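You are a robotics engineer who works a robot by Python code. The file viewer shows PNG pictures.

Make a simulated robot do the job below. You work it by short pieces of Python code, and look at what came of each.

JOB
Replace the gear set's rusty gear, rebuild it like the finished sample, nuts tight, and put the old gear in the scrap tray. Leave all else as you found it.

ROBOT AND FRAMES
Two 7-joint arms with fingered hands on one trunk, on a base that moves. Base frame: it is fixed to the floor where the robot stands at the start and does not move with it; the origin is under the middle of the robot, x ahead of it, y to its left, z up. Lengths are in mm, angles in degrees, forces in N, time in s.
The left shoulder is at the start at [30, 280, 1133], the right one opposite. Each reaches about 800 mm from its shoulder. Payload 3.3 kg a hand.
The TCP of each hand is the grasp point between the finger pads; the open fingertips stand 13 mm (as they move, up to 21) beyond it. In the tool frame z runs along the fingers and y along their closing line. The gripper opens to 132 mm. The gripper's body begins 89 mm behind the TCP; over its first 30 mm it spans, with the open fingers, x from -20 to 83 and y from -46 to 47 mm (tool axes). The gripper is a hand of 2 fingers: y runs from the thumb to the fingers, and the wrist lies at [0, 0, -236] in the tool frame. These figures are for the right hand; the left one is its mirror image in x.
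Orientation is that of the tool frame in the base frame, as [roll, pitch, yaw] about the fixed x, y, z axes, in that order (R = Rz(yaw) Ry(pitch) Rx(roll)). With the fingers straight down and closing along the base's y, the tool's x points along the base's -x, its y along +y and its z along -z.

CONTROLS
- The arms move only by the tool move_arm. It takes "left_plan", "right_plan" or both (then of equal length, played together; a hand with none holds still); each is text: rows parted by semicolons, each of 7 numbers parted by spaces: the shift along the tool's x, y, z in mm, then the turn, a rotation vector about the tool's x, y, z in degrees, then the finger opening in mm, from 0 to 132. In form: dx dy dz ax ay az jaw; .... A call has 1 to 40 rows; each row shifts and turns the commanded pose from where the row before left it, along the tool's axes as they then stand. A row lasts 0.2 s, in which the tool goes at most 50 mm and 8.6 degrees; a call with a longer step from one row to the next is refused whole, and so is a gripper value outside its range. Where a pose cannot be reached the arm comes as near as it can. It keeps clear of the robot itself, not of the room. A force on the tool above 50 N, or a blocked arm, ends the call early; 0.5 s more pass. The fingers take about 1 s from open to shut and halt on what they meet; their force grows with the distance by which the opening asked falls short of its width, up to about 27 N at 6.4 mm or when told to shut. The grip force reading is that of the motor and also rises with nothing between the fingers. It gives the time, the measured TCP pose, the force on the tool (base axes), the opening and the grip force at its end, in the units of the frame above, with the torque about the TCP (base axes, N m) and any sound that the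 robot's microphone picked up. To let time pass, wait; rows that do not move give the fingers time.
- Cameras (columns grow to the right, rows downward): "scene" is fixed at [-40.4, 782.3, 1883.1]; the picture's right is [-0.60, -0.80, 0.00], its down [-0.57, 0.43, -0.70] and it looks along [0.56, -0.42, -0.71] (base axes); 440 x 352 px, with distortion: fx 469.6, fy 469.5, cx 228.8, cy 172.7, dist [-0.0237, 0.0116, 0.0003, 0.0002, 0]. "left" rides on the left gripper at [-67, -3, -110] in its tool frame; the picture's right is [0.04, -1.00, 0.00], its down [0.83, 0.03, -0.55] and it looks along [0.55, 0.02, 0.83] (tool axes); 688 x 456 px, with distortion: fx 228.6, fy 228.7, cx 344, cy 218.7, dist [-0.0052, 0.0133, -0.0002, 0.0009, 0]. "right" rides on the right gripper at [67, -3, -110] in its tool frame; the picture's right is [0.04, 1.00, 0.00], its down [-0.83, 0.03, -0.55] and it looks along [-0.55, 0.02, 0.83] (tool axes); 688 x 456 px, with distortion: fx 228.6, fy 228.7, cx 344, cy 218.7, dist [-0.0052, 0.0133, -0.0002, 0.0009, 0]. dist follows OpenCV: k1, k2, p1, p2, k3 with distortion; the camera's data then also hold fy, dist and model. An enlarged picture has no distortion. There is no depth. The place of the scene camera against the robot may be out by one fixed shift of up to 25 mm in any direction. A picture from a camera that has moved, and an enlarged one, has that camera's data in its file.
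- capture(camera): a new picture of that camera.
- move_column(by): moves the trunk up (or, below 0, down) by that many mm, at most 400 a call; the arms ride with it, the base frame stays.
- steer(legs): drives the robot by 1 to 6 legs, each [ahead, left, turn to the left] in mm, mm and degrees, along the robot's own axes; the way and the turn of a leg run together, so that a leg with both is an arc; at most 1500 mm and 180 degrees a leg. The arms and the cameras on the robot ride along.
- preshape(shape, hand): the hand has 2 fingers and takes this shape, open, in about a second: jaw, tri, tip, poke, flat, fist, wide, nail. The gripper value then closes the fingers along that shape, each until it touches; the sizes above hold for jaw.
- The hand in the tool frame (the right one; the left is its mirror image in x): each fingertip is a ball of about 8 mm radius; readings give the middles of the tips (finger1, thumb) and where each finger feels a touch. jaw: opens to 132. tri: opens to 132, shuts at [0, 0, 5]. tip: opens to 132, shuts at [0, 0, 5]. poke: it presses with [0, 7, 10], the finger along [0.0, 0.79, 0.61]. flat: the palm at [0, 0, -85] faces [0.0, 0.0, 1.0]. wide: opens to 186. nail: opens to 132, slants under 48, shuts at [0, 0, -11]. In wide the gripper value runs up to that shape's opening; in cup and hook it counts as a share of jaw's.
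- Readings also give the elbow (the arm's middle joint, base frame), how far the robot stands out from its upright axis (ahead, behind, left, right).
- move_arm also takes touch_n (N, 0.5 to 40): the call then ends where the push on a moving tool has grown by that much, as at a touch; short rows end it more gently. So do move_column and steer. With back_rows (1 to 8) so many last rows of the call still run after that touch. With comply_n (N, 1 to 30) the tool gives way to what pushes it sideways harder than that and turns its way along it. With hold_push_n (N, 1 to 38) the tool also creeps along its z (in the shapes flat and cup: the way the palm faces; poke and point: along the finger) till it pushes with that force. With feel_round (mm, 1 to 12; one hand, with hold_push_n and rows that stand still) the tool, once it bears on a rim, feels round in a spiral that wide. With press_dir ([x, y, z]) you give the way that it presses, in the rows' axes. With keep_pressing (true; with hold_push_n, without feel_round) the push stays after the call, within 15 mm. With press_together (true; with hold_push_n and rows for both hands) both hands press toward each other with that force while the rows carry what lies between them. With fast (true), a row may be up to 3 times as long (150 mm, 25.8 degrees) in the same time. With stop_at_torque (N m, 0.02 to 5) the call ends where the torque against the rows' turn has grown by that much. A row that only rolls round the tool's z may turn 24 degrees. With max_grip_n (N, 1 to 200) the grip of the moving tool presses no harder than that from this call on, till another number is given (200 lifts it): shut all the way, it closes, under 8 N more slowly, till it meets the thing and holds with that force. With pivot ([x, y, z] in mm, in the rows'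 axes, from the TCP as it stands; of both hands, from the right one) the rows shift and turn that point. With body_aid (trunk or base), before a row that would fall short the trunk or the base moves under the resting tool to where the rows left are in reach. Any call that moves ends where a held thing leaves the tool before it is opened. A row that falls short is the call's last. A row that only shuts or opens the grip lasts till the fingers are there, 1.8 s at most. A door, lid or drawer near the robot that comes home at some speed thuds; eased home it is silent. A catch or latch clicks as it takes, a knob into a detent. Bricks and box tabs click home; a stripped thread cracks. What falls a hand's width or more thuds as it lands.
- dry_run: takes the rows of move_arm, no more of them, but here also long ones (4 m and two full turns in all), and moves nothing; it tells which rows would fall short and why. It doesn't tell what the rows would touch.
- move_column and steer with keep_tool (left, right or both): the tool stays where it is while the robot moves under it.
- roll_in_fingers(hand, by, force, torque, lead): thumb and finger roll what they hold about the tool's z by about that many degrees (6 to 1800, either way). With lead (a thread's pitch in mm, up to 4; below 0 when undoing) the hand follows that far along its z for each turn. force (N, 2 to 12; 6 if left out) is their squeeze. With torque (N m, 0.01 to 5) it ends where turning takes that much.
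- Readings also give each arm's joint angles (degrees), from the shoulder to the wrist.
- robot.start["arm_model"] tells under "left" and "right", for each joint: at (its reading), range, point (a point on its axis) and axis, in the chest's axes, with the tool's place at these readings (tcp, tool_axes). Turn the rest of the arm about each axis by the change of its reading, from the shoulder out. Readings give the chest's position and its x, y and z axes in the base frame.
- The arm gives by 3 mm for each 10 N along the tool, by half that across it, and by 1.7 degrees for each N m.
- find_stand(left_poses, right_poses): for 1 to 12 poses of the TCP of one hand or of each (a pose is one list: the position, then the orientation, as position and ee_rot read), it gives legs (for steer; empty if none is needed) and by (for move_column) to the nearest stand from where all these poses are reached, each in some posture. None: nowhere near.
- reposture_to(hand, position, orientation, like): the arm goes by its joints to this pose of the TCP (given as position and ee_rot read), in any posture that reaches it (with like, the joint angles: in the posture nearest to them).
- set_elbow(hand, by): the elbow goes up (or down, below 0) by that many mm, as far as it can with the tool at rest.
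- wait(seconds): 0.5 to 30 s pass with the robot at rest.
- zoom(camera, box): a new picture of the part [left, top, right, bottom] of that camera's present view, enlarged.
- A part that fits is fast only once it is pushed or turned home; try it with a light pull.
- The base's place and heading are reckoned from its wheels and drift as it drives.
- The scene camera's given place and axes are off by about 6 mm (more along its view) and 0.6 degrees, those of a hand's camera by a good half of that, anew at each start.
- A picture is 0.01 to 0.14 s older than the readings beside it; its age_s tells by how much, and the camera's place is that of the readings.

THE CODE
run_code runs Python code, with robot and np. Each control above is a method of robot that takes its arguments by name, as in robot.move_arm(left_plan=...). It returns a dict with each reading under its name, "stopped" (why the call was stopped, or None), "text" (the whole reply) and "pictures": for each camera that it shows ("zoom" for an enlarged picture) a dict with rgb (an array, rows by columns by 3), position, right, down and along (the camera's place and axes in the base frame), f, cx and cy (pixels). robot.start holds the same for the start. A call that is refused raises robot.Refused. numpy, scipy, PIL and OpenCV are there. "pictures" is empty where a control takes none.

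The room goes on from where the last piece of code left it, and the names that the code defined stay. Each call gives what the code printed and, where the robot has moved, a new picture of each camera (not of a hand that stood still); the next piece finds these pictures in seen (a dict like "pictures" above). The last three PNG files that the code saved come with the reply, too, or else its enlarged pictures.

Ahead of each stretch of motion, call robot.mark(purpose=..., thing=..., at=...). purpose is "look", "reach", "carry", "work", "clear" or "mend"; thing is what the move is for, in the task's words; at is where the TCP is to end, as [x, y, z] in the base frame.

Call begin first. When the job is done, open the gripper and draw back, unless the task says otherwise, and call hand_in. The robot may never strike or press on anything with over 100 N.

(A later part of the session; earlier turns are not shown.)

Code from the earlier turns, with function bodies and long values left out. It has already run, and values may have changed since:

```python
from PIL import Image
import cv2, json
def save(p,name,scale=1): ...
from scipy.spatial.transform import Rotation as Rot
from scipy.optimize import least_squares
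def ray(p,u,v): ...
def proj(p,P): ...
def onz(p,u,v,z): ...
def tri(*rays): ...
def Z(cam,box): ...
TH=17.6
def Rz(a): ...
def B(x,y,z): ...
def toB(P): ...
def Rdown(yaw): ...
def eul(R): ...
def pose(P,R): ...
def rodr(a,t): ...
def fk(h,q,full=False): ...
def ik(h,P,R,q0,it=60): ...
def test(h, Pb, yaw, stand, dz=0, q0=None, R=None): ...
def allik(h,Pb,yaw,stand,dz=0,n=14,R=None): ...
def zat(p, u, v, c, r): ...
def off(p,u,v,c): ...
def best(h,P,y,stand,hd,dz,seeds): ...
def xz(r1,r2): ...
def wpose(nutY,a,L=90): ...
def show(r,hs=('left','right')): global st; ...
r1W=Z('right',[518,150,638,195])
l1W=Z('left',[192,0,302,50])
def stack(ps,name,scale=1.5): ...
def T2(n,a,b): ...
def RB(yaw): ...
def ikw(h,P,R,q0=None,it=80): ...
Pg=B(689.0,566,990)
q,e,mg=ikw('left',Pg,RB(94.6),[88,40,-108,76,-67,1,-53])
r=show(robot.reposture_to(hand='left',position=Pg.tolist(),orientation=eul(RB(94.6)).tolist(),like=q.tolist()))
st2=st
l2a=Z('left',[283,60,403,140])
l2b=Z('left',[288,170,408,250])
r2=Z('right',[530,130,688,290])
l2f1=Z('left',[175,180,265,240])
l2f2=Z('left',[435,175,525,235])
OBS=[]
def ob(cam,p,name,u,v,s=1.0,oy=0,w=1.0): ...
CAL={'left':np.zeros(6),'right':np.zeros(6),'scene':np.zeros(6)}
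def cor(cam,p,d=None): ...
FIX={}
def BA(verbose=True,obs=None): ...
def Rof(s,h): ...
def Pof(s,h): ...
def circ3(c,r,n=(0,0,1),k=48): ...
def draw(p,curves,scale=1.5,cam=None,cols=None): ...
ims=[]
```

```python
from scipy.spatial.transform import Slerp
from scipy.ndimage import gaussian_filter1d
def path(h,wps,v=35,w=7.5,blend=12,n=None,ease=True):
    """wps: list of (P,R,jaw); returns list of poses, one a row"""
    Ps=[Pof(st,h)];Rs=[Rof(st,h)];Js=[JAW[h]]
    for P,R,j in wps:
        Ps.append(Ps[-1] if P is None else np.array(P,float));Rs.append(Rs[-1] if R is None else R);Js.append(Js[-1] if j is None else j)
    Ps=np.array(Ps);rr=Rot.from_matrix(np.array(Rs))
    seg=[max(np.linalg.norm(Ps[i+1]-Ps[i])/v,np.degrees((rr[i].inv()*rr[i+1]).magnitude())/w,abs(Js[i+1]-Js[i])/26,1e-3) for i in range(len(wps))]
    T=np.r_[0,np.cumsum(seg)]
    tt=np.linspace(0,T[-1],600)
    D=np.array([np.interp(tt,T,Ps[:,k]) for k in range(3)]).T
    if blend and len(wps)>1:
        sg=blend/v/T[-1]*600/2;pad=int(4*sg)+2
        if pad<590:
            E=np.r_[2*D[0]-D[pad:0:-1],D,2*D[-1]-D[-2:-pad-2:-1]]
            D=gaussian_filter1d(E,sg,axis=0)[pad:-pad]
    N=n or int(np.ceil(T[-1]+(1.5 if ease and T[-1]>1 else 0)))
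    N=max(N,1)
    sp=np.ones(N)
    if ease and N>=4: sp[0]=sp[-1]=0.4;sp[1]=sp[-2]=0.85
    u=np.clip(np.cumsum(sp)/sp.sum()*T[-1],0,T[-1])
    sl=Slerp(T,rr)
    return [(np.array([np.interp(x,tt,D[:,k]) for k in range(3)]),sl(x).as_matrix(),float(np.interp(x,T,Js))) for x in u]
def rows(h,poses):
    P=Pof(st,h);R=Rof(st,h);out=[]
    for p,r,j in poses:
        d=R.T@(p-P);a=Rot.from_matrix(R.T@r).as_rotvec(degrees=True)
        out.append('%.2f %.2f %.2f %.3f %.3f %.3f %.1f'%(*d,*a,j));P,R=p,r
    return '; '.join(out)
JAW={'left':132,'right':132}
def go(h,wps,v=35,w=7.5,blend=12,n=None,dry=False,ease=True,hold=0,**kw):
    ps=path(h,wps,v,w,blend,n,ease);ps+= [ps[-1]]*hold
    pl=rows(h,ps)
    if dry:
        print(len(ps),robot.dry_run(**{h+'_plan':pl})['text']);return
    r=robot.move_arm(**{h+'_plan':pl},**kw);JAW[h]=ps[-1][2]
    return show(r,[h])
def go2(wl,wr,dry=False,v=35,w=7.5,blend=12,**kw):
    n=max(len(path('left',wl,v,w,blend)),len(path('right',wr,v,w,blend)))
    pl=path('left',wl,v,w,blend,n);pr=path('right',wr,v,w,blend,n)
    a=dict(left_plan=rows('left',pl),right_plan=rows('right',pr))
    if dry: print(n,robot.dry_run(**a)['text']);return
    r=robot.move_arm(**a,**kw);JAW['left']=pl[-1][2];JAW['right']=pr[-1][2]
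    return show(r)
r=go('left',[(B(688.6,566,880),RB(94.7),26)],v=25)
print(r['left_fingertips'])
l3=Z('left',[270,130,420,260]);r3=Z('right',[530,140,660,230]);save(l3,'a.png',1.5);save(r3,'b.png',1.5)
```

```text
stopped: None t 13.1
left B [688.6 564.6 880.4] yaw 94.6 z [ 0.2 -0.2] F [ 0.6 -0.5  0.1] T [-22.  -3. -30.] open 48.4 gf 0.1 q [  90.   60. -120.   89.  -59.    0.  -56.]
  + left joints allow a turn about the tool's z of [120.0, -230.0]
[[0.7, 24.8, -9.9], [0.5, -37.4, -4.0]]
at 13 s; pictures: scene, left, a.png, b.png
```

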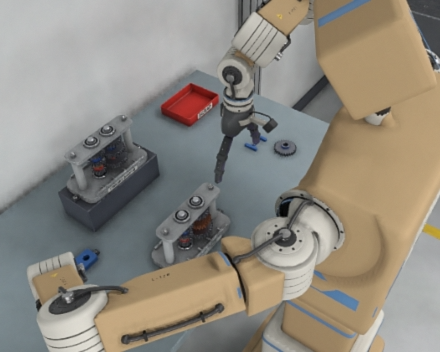

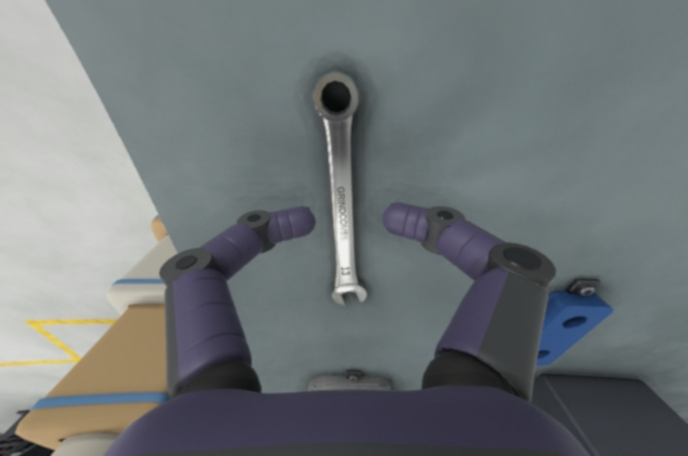

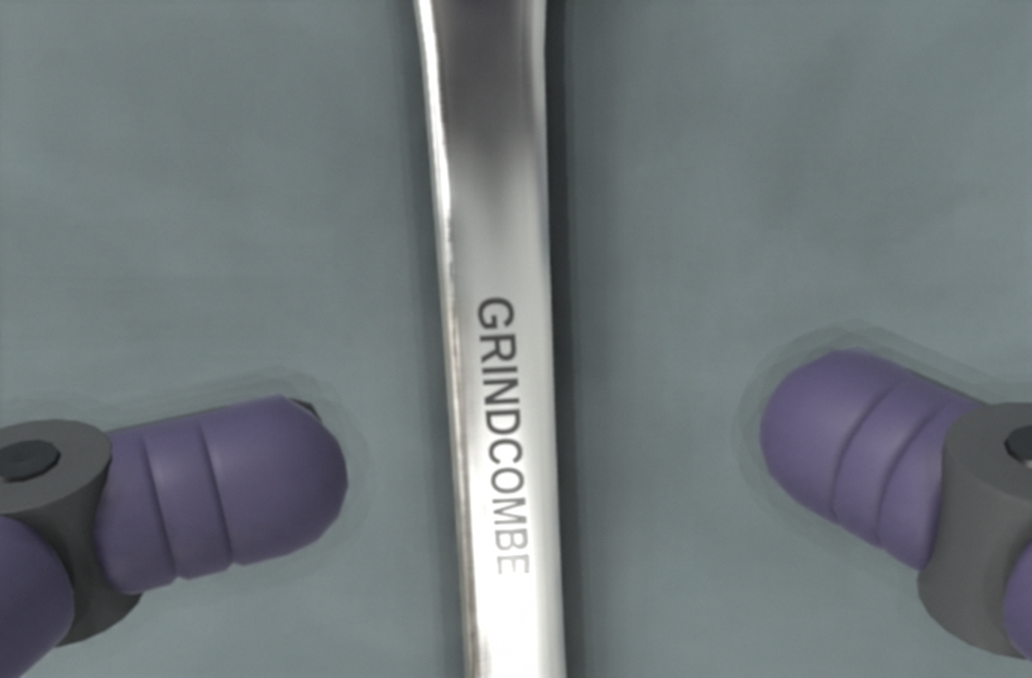

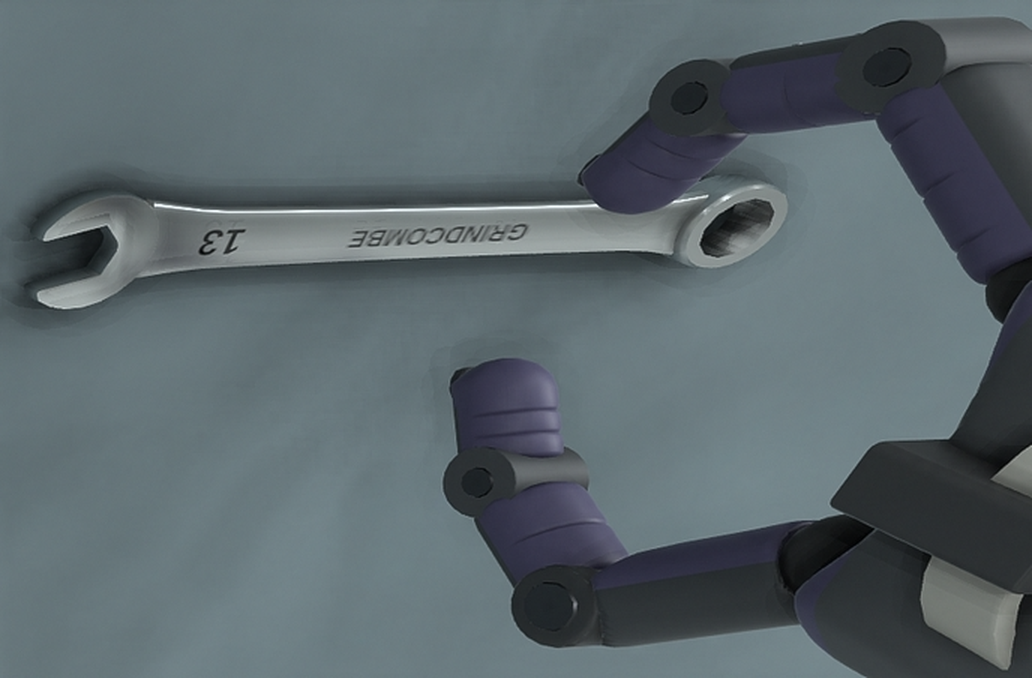

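```python
r=robot.capture(camera='left');print(r['text'])
l3=Z('left',[270,130,420,260]);r3=Z('right',[530,140,660,230]);save(l3,'a.png',1.5);save(r3,'b.png',1.5)
```

```text
taken
at 14 s; pictures: a.png, b.png
```

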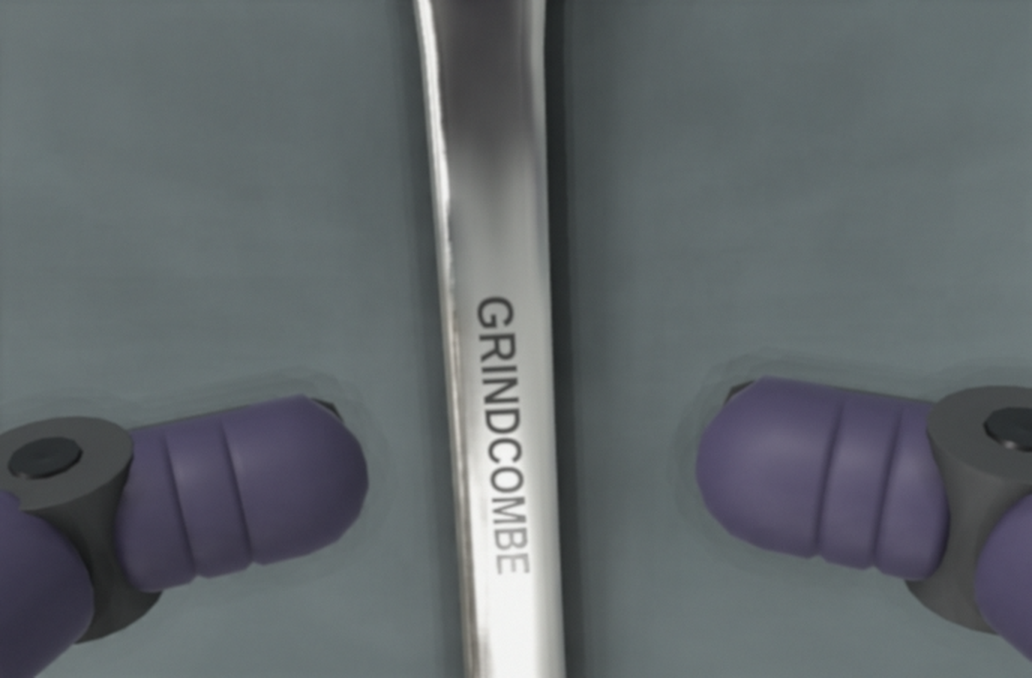

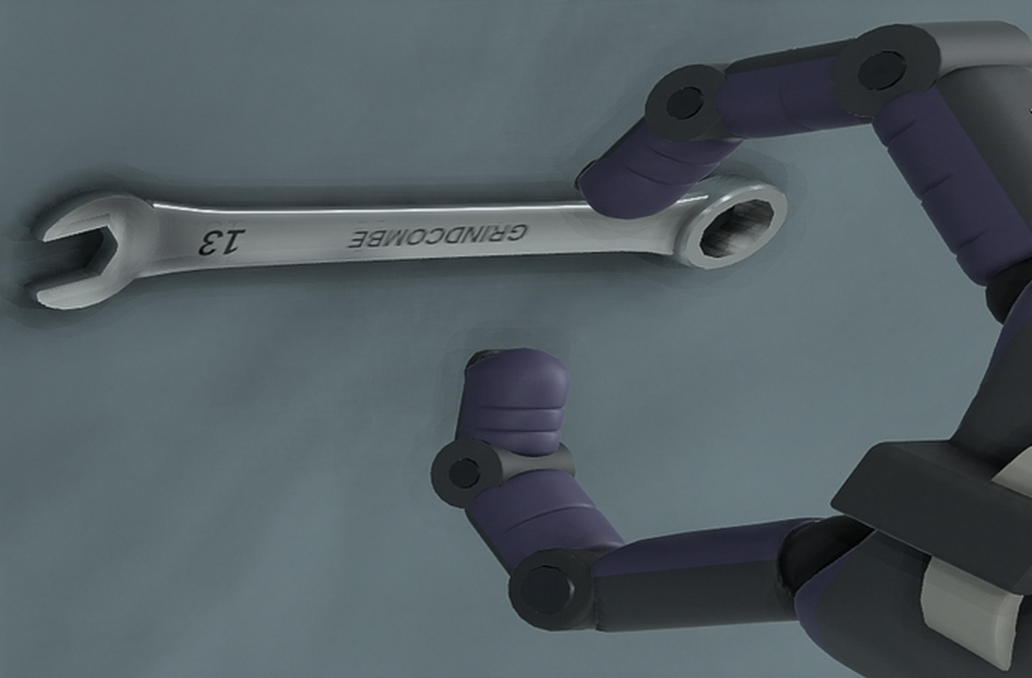

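```python
r=show(robot.wait(seconds=0.5),['left']);print(r['left_fingertips'])
for t in r['left_fingertips']: print(toB(Pof(st,'left')+Rof(st,'left')@np.array(t)))
c=cor('left',l3)
for u,v in ((445,300),(550,300),(460,560),(560,560),(430,100),(546,100)): print(toB(onz(c,u/1.5,v/1.5,863.5)))
```

```text
stopped: None t 14.0
left B [688.7 564.6 880.6] yaw 94.6 z [ 0.2 -0.2] F [-0.   0.6  0.1] T [ -7.  44. -40.] open 28.5 gf 0.0 q [  90.   60. -120.   89.  -59.    0.  -56.]
  + left_mean force [-0.15, -0.01, 0.23]
  + right_mean force [0.15, -0.2, 0.18]
[[-0.7, 20.9, -11.6], [0.0, -20.9, -10.1]]
[667.7 563.7 892.1]
[709.4 566.3 890.8]
[682.3 571.2 863.5]
[694.7 571.6 863.5]
[684.8 532.4 863.5]
[698.3 532.9 863.5]
[680.5 594.6 863.5]
[692.8 595.1 863.5]
at 14 s; pictures: scene, left
```

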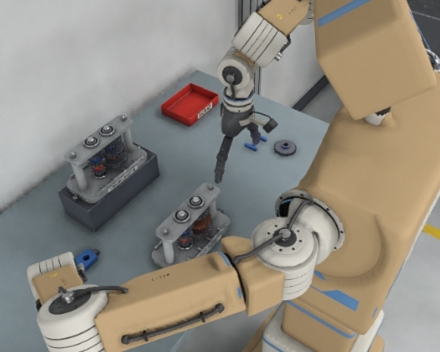

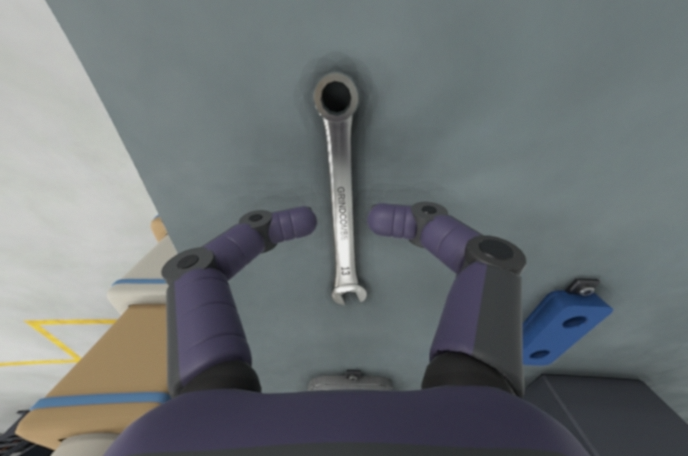

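```python
r=go('left',[(B(689.0,565,853),RB(94.7),24)],v=5,ease=False,touch_n=3)
print(r['left_fingertips'])
if r['stopped']:
    r=show(robot.move_arm(left_plan='0 0 0 0 0 0 0; 0 0 0 0 0 0 0; 0 0 0 0 0 0 0',max_grip_n=5,hold_push_n=3),['left']);JAW['left']=0
    print(r['left_fingertips'])
l4=Z('left',[290,170,400,260]);r4=Z('right',[530,140,660,230]);save(l4,'a.png',1.5);save(r4,'b.png',1.5)
```

```text
stopped: stopped in row 6 (left hand): the force on the tool changed by as much as was asked; the commanded pose now lies on the row's line, as far along as the tool got t 15.9
left B [689.1 565.6 857. ] yaw 94.6 z [ 0.2 -0.2] F [-0.1 -0.2  0.8] T [-4. 54.  0.] open 24.8 gf 0.2 q [  86.   58. -121.   86.  -55.   -0.  -57.]
  + left_touch [[-0.7, 16.0, -3.3], [-0.7, -21.3, -2.1]]
  + left joints allow a turn about the tool's z of [120.0, -240.0]
  + stopped in row 6 (left hand) the force on the tool changed by as much as was asked; the commanded pose now lies on the row's line, as far along as the tool got
[[0.1, 20.3, -11.7], [0.0, -20.9, -10.1]]
stopped: None t 17.5
left B [689.8 566.2 855.9] yaw 94.6 z [ 0.3 -0.2] F [-0.2  0.4  3.2] T [  7. -13.  20.] open 9.7 gf 4.2 q [  86.   58. -121.   86.  -55.   -0.  -57.]
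  + left_mean force [0.05, 0.32, 1.99]
  + left_touch [[0.9, 4.8, -8.4], [0.8, -7.4, -8.3]]
  + right_mean force [0.0, 0.29, -0.06]
  + left joints allow a turn about the tool's z of [120.0, -240.0]
[[0.2, 11.5, -11.7], [0.5, -14.4, -12.1]]
at 18 s; pictures: scene, left, a.png, b.png
```

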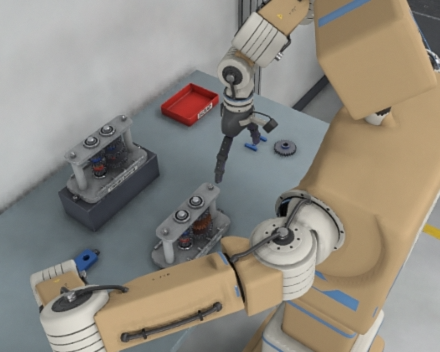

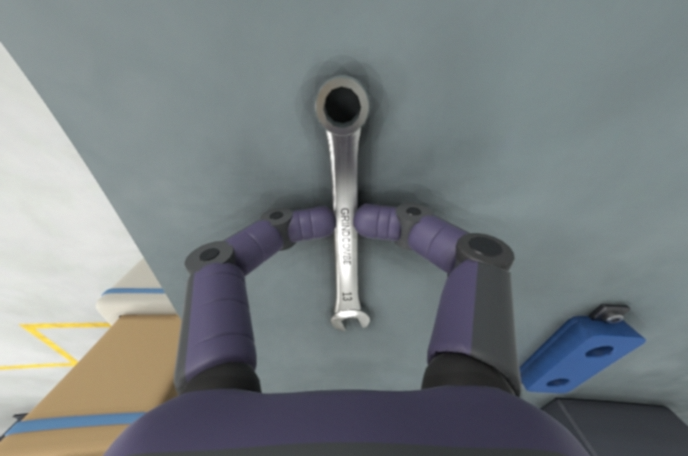

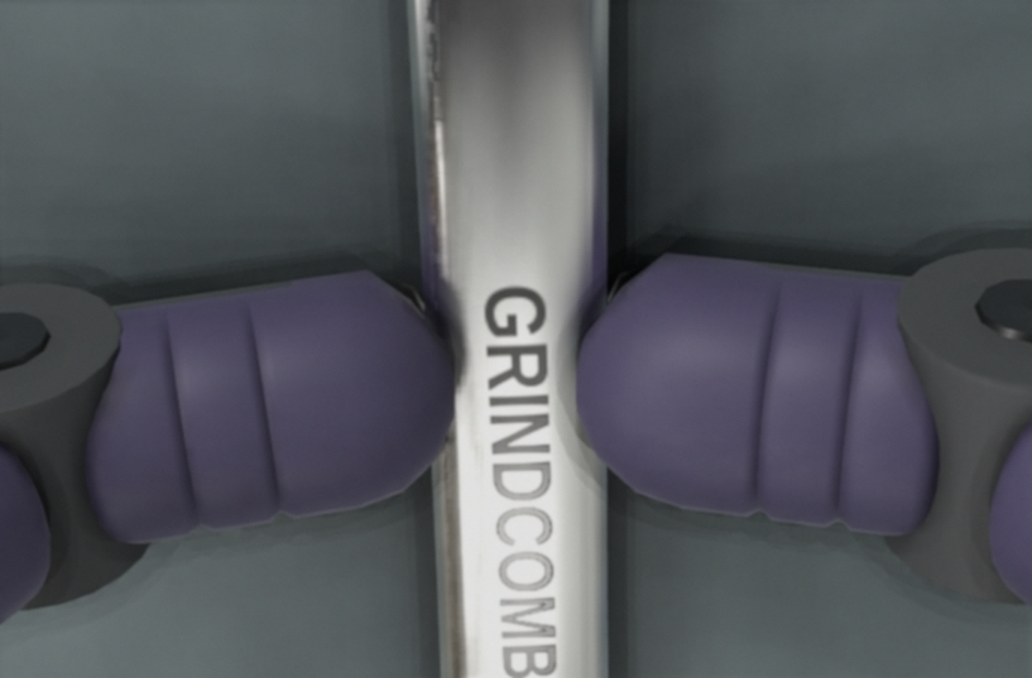

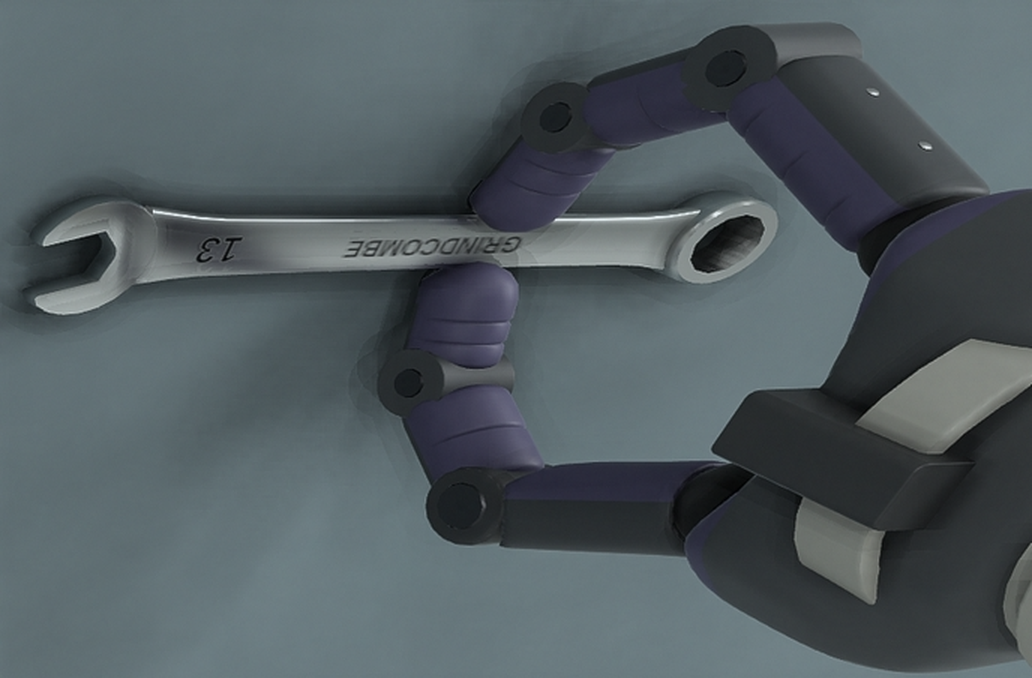

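```python
WRENCH_HOME=(Pof(st,'left'),Rof(st,'left'))
r=show(robot.move_arm(left_plan='0 0 0 0 0 0 0; 0 0 0 0 0 0 0; 0 0 0 0 0 0 0',max_grip_n=20,hold_push_n=3),['left']);print(r['left_fingertips'])
robot.mark(purpose='carry',thing='wrench',at=B(690,390,995).tolist())
r=show(robot.move_arm(left_plan='0 0 -4 0 0 0 0; 0 0 -8 0 0 0 0'),['left']);print(r['left_fingertips'])
l4=Z('left',[290,260,400,350]);r4=Z('right',[530,140,660,230]);save(l4,'a.png',1.5);save(r4,'b.png',1.5)
```

```text
stopped: None t 18.3
left B [689.8 566.2 855.9] yaw 94.6 z [ 0.3 -0.2] F [0.8 0.4 3.7] T [-32.  -0.   0.] open 9.7 gf 4.8 q [  86.   58. -121.   86.  -55.   -0.  -57.]
  + left_mean force [0.2, 0.19, 2.82]
  + left_touch [[0.0, 4.8, -8.6], [-0.3, -8.2, -8.4]]
  + right_mean force [-0.08, 0.47, 0.32]
  + left joints allow a turn about the tool's z of [120.0, -240.0]
[[0.2, 11.5, -11.7], [0.5, -14.4, -12.1]]
stopped: None t 19.3
left B [689.  565.6 868.5] yaw 94.6 z [ 0.2 -0.1] F [ 0.5  0.2 -0.5] T [19. -6. 50.] open 5.9 gf 11.2 q [  88.   59. -120.   88.  -57.   -0.  -57.]
  + left_touch [[2.4, 4.8, -5.4], [1.3, -8.0, -3.6]]
  + left joints allow a turn about the tool's z of [120.0, -240.0]
[[0.0, 10.0, -11.1], [-0.4, -13.9, -11.2]]
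at 19 s; pictures: scene, left, a.png, b.png
```

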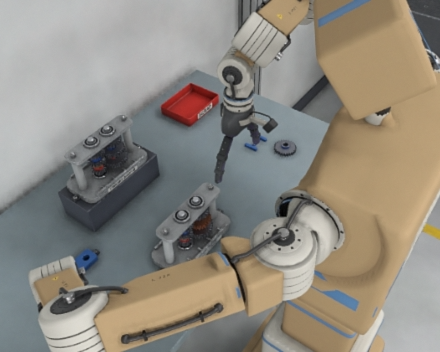

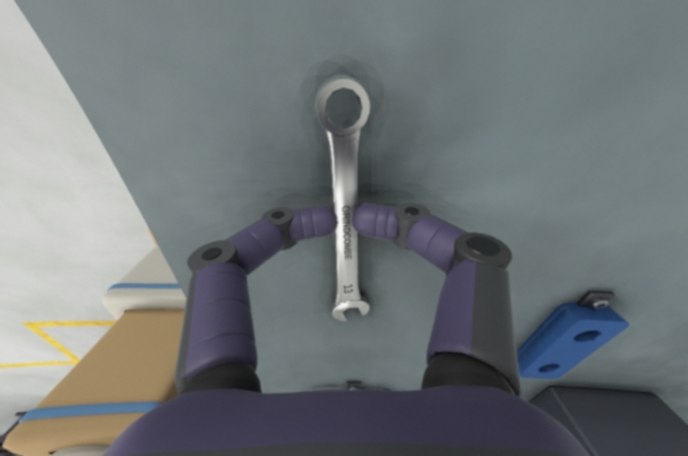

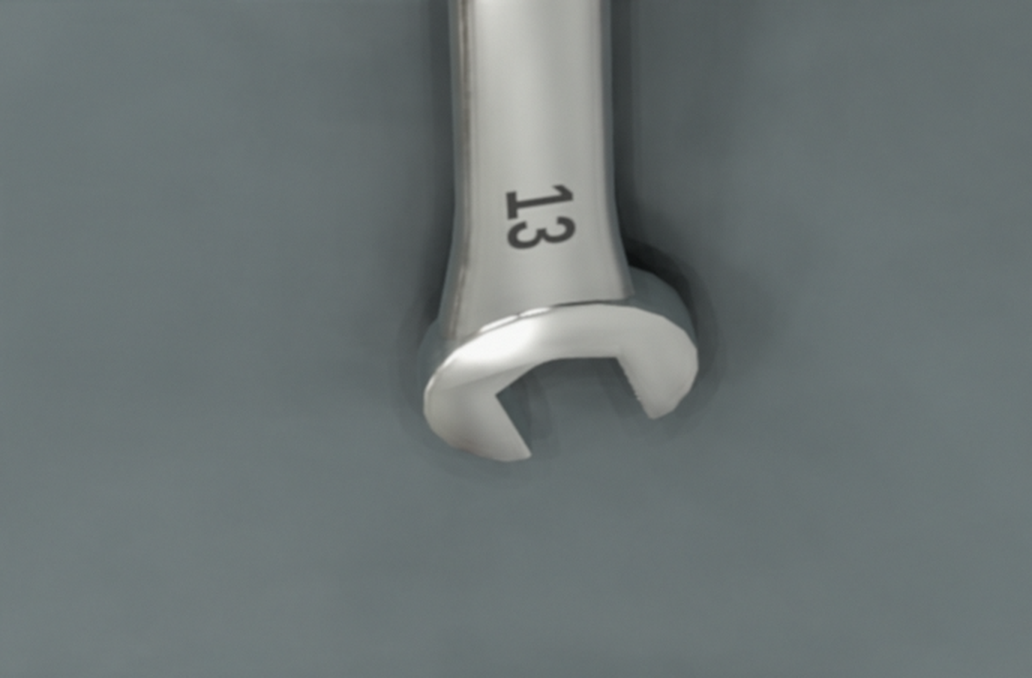

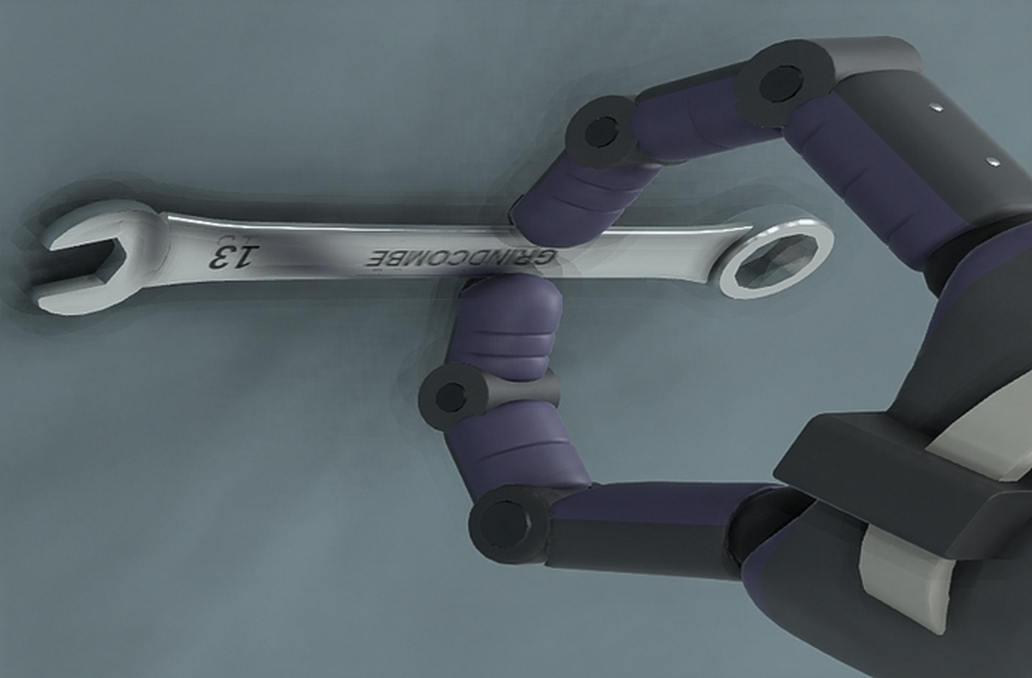

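```python
robot.mark(purpose='mend',thing='wrench',at=B(689,565.6,859).tolist())
r=go('left',[(B(689.2,565.8,859.5),None,0)],v=5,ease=False,touch_n=3)
r=show(robot.move_arm(left_plan='0 0 0 0 0 0 24',max_grip_n=5),['left']);JAW['left']=24;print(r['left_fingertips'])
r4=Z('right',[530,140,660,230]);save(r4,'b.png',1.5)
rN=Z('right',[315,190,355,225]);save(rN,'a.png',1.5);print(rN['f'])
```

```text
stopped: stopped in row 2 (left hand): the force on the tool changed by as much as was asked; the commanded pose now lies on the row's line, as far along as the tool got t 20.5
left B [688.6 564.6 860.1] yaw 94.6 z [ 0.3 -0.2] F [-1.  -0.1  0.8] T [-22.  -3.  30.] open 5.2 gf 19.4 q [  86.   58. -120.   87.  -56.   -0.  -57.]
  + left_touch [[0.6, 3.7, -6.3], [1.1, -7.9, -2.5]]
  + left joints allow a turn about the tool's z of [120.0, -240.0]
  + stopped in row 2 (left hand) the force on the tool changed by as much as was asked; the commanded pose now lies on the row's line, as far along as the tool got
stopped: None t 21.7
left B [688.5 564.7 859.8] yaw 94.6 z [ 0.2 -0.2] F [ 0.2  0.  -0.3] T [ 25.  13. -20.] open 24.0 gf 0.1 q [  86.   58. -120.   87.  -56.   -0.  -57.]
  + left_mean force [-0.04, -0.07, 0.3]
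  + right_mean force [-0.02, -0.01, -0.14]
  + left joints allow a turn about the tool's z of [120.0, -240.0]
[[-0.6, 19.6, -10.9], [0.6, -21.5, -11.5]]
2951.5
at 22 s; pictures: scene, left, b.png, a.png
```

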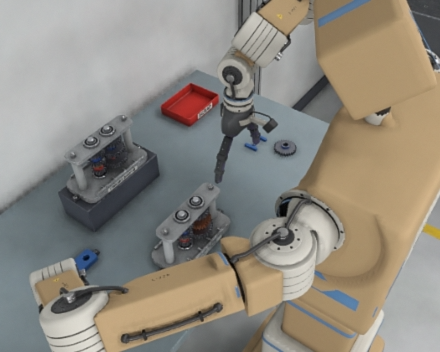

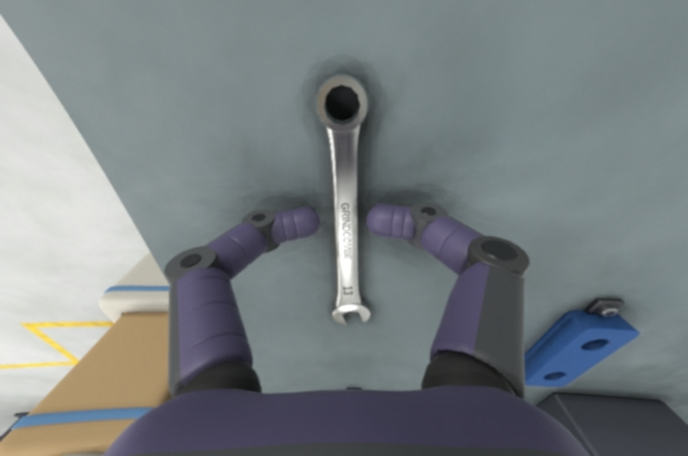

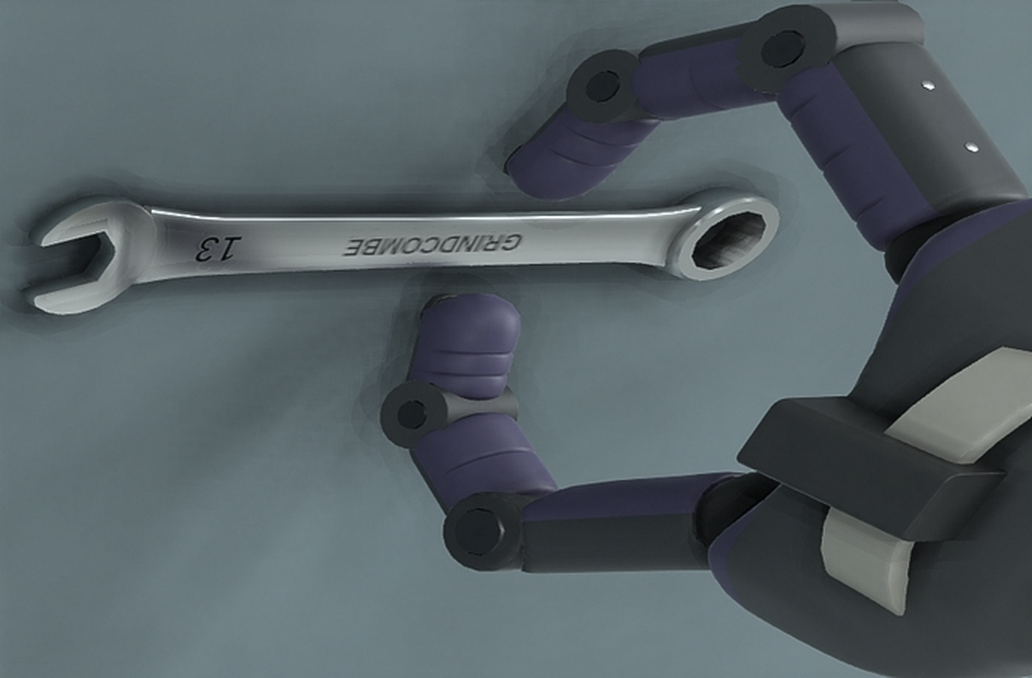

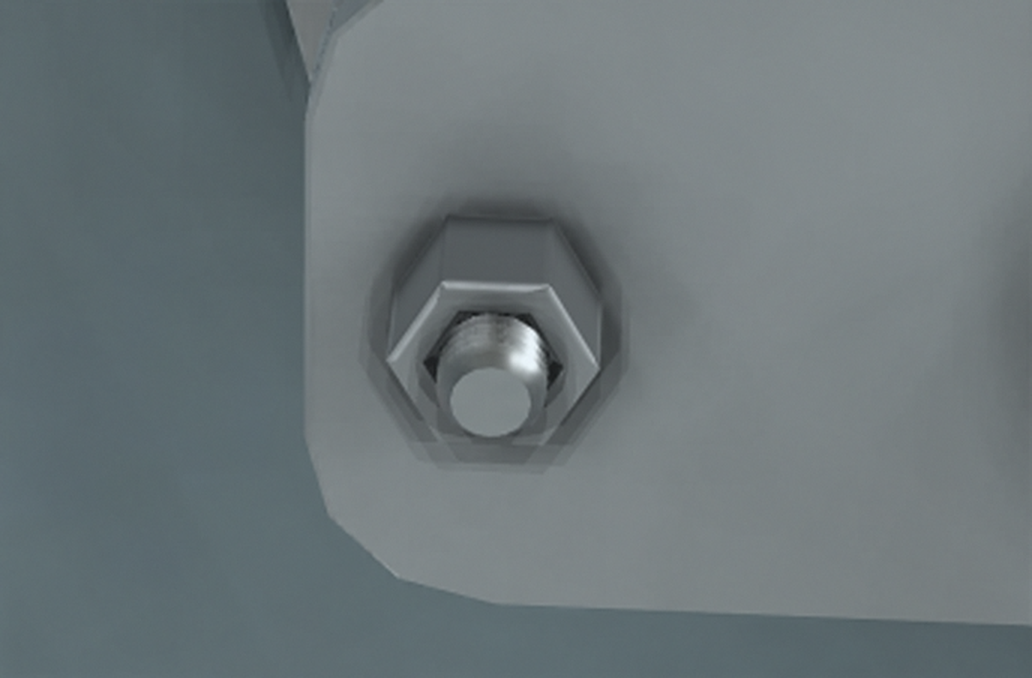

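```python
r1N=rN;r1Sb=Z('right',[355,185,445,232])
robot.mark(purpose='reach',thing='right nut',at=B(713,111,992).tolist())
r=show(robot.preshape(shape='tip',hand='right'),['right']);print(r['right_fingertips'])
r=go('right',[(B(713,111,1040),RB(90),40)],v=30,w=8)
print(r['right_fingertips'])
```

```text
stopped: None t 22.6
right B [ 619.1  119.1 1156.5] yaw 0.3 z [-0.1 -0. ] F [ 0.2 -0.1  0. ] T [  0.   0. -10.] open 132.2 gf 0.1 q [123. -11. -89.  91. -84.  32. 104.]
[[-0.2, 73.5, 5.7], [0.5, -74.1, 5.5]]
stopped: None t 25.7
right B [ 714.5  111.  1039.4] yaw 89.6 z [-0.  -0.3] F [-0.1 -0.2  1.2] T [-13.  25. -20.] open 39.5 gf 0.0 q [ 112.  -16. -116.   74.  -65.   29.    2.]
  + right joints allow a turn about the tool's z of [180.0, 0.0]
[[0.3, 27.2, 4.9], [-0.2, -27.9, 4.7]]
at 26 s; pictures: scene, right, 074_zoom.png
```

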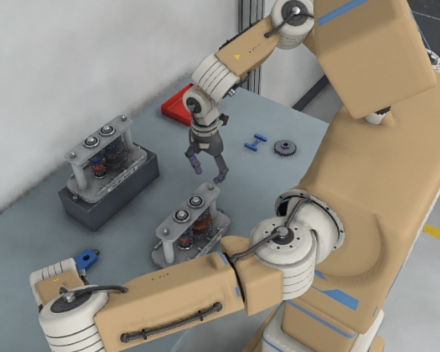

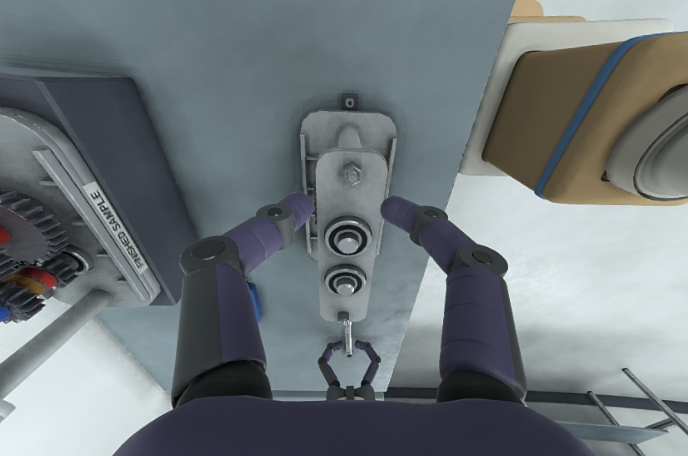

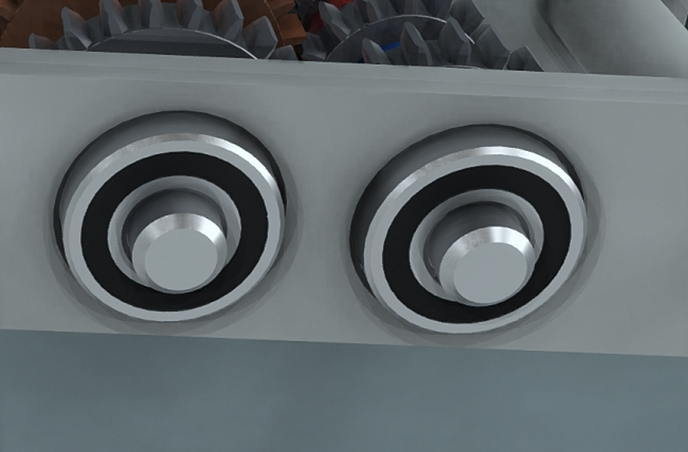

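```python
R3=seen['right'];st3=st
r3N=Z('right',[322,148,382,198]);r3S=Z('right',[300,210,395,330]);r3f=Z('right',[265,175,435,245])
save(r3N,'a.png',1.5);save(r3S,'b.png',2)
cs=[]
for t in st['right_fingertips']:
    c=Pof(st,'right')+Rof(st,'right')@np.array(t);cs+=[circ3(c,8,c-r3f['position']),c]
save(draw(r3f,cs,1.8,'right'),'c.png')
```

```text
at 26 s; pictures: a.png, b.png, c.png
```

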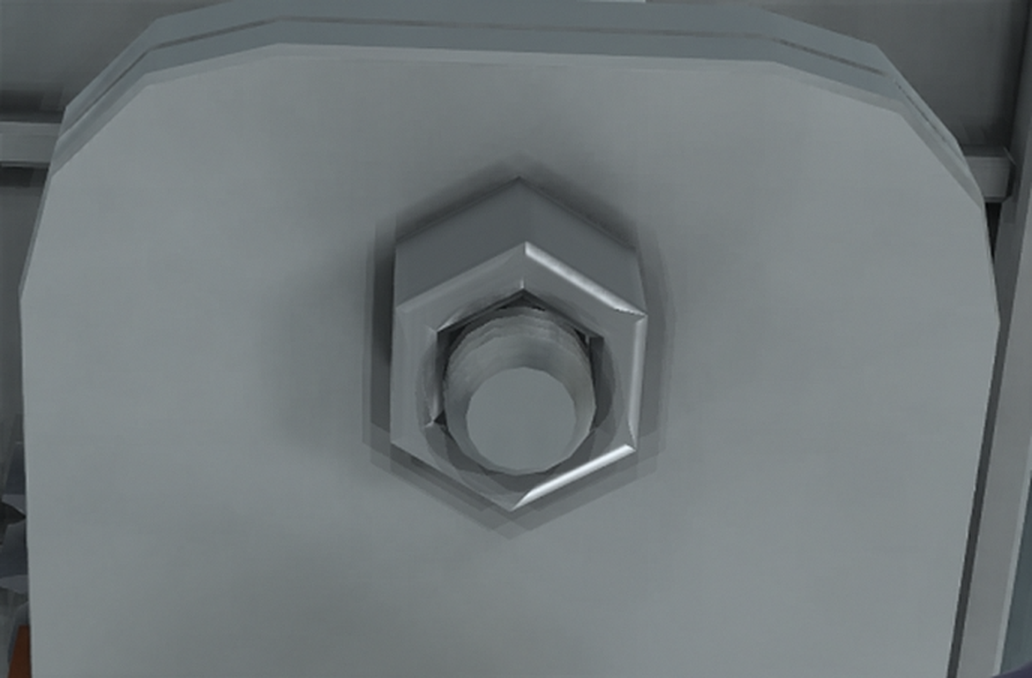

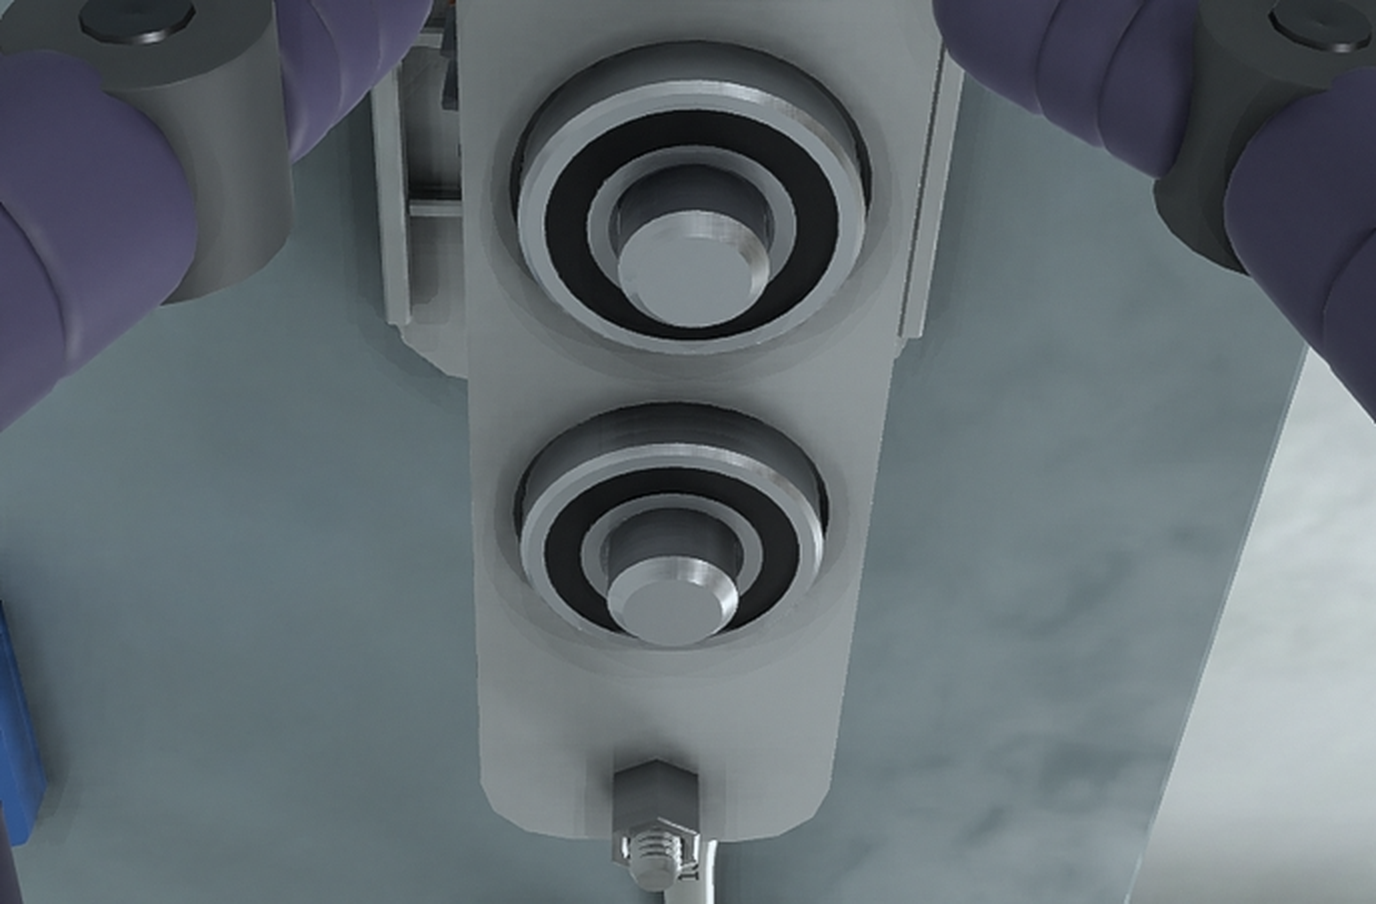

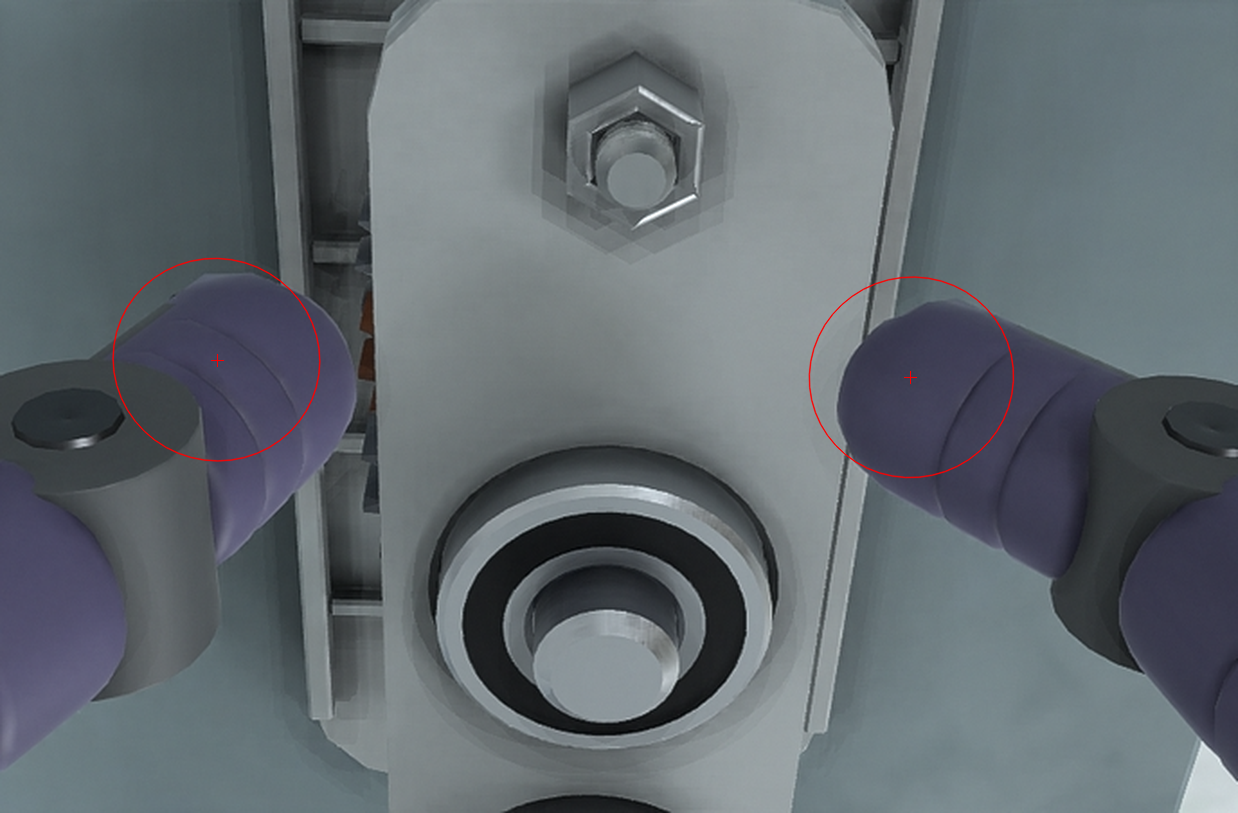

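```python
def fingerobs(cam,p,s,i,name,u,v,sc,oy=0):
    FIX[name]=(Pof(s,cam)+Rof(s,cam)@np.array(s[cam+'_fingertips'][i]),0.5);ob(cam,p,name,u,v,sc,oy)
fingerobs('right',r3f,st3,1,'f_r3t',250,378,1.8);fingerobs('right',r3f,st3,0,'f_r3f',941,399,1.8)
fingerobs('left',l2f1,st2,0,'f_l2f',390,270,1.2);fingerobs('left',l2f2,st2,1,'f_l2t',340,776,1.2,542)
ob('right',r1N,'studR',490,401,1.5);ob('right',r3N,'studR',521,420,1.5)
ob('right',r1N,'nutRtop',493.5,365.5,1.5);ob('right',r3N,'nutRtop',519,376,1.5)
ob('right',r1N,'nutRb',447,215,1.5);ob('right',r3N,'nutRb',636,250,1.5)
ob('right',r1N,'nutRc',442,282,1.5);ob('right',r3N,'nutRc',647,316,1.5)
ob('right',r1Sb,'shR',178,259);ob('right',r3S,'shR',693,279,2)
ob('right',r1Sb,'shL',489,273);ob('right',r3S,'shL',672,613,2)
ob('right',r1Sb,'brR',174,232);ob('right',r3S,'brR',691,228,2)
PT=BA()
c=cor('right',r3N)
print([toB(onz(c,u/1.5,v/1.5,PT['nutRtop'][2])) for u,v in ((526,241),(647,316),(637,446),(512,511),(391,441),(395,308))])
print([toB(onz(c,u/1.5,v/1.5,PT['nutRb'][2])) for u,v in ((22,298),(998,322),(280,58),(775,62))])
c=cor('right',r3S)
print([toB(onz(c,u/2,v/2,1002)) for u,v in ((656,874),)],[toB(onz(c,u/2,v/2,999)) for u,v in ((618,270),(769,270))])
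```

```text
left [ 0.89 -0.37 -1.19  0.    0.14 -0.23]
right [-3.39 -3.11  0.46 -0.24  0.3   0.21]
scene [-0. -0.  0. -0. -0.  0.]
  13 [694.1 503.1 867. ] r0.1 l0.1 l0.1
  brR [710.2 167.6 994.4] r0.1 r0.1
  f_l2f [615.2 560.5 984.1] l0.0
  f_l2t [764.3 573.6 984.4] l0.0
  f_r3f [ 687.   110.9 1034.6] r0.2
  f_r3t [ 741.8  110.9 1034.6] r0.2
  nutRb [703.5 103.4 988.4] r0.1 r0.0
  nutRc [703.6 103.4 997.7] r0.0 r0.0
  nutRtop [710.  107.  997.8] r0.1 r0.1
  ring [684.1 621.4 870.9] r0.5 l0.3 l0.2
  shL [ 710.3  222.4 1004.1] r0.2 r0.1
  shR [ 710.2  167.2 1003.7] r0.2 r0.1
  studR [ 710.   107.1 1002.8] r0.1 r0.1
  thFar [704.2 478.3 865.9] r0.4 l0.5 l0.4
  thNear [690.9 473.3 866.5] r0.6 l0.6 l0.6
  tipFar [709.4 465.1 866. ] r0.1 l0.2 l0.1
  tipNear [695.8 459.9 865.8] r0.2 l0.2 l0.1
[array([710. ,  99.6, 997.8]), array([703.6, 103.4, 997.8]), array([703.5, 110.6, 997.8]), array([709.9, 114.6, 997.8]), array([716.4, 110.8, 997.8]), array([716.5, 103.4, 997.8])]
[array([736.5, 107.2, 988.4]), array([683.4, 106.9, 988.4]), array([722.7,  93.7, 988.4]), array([697. ,  93.1, 988.4])]
[array([ 710.2,  284.2, 1002. ])] [array([718.4, 170.3, 999. ]), array([701.4, 169.8, 999. ])]
at 26 s; pictures: none, as the robot has not moved
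```

```python
r=go('right',[(B(710.0,107.0,1008),RB(90),22)],v=18,hold=1)
print(r['right_fingertips'])
p=toB(Pof(st,'right'))
r=go('right',[(B(710.0,107.0,998),RB(90),22)],v=2,ease=False,touch_n=2)
print(r['right_fingertips'])
r4=Z('right',[300,180,400,246]);save(r4,'a.png',1.5)
```

```text
stopped: None t 27.7
right B [ 707.3  104.8 1008.7] yaw 90.3 z [0.2 0. ] F [-0.1  0.6 -0.1] T [  6.  19. -20.] open 22.2 gf 0.1 q [ 109.  -14. -116.   77.  -63.   24.    4.]
  + right joints allow a turn about the tool's z of [180.0, -30.0]
[[0.0, 18.3, 5.6], [0.8, -19.0, 5.1]]
stopped: stopped in row 6 (right hand): the force on the tool changed by as much as was asked; the commanded pose now lies on the row's line, as far along as the tool got t 29.5
right B [ 709.7  108.3 1002.2] yaw 90.3 z [ 0.2 -0.1] F [-0.3 -0.1  0.8] T [-38.  12. -20.] open 23.2 gf 0.0 q [ 108.  -16. -117.   76.  -63.   23.    3.]
  + right_touch [None, [0.0, -22.0, 13.6]]
  + right joints allow a turn about the tool's z of [180.0, -20.0]
  + stopped in row 6 (right hand) the force on the tool changed by as much as was asked; the commanded pose now lies on the row's line, as far along as the tool got
[[0.0, 18.3, 5.6], [0.1, -19.0, 3.8]]
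at 30 s; pictures: scene, right, a.png
```

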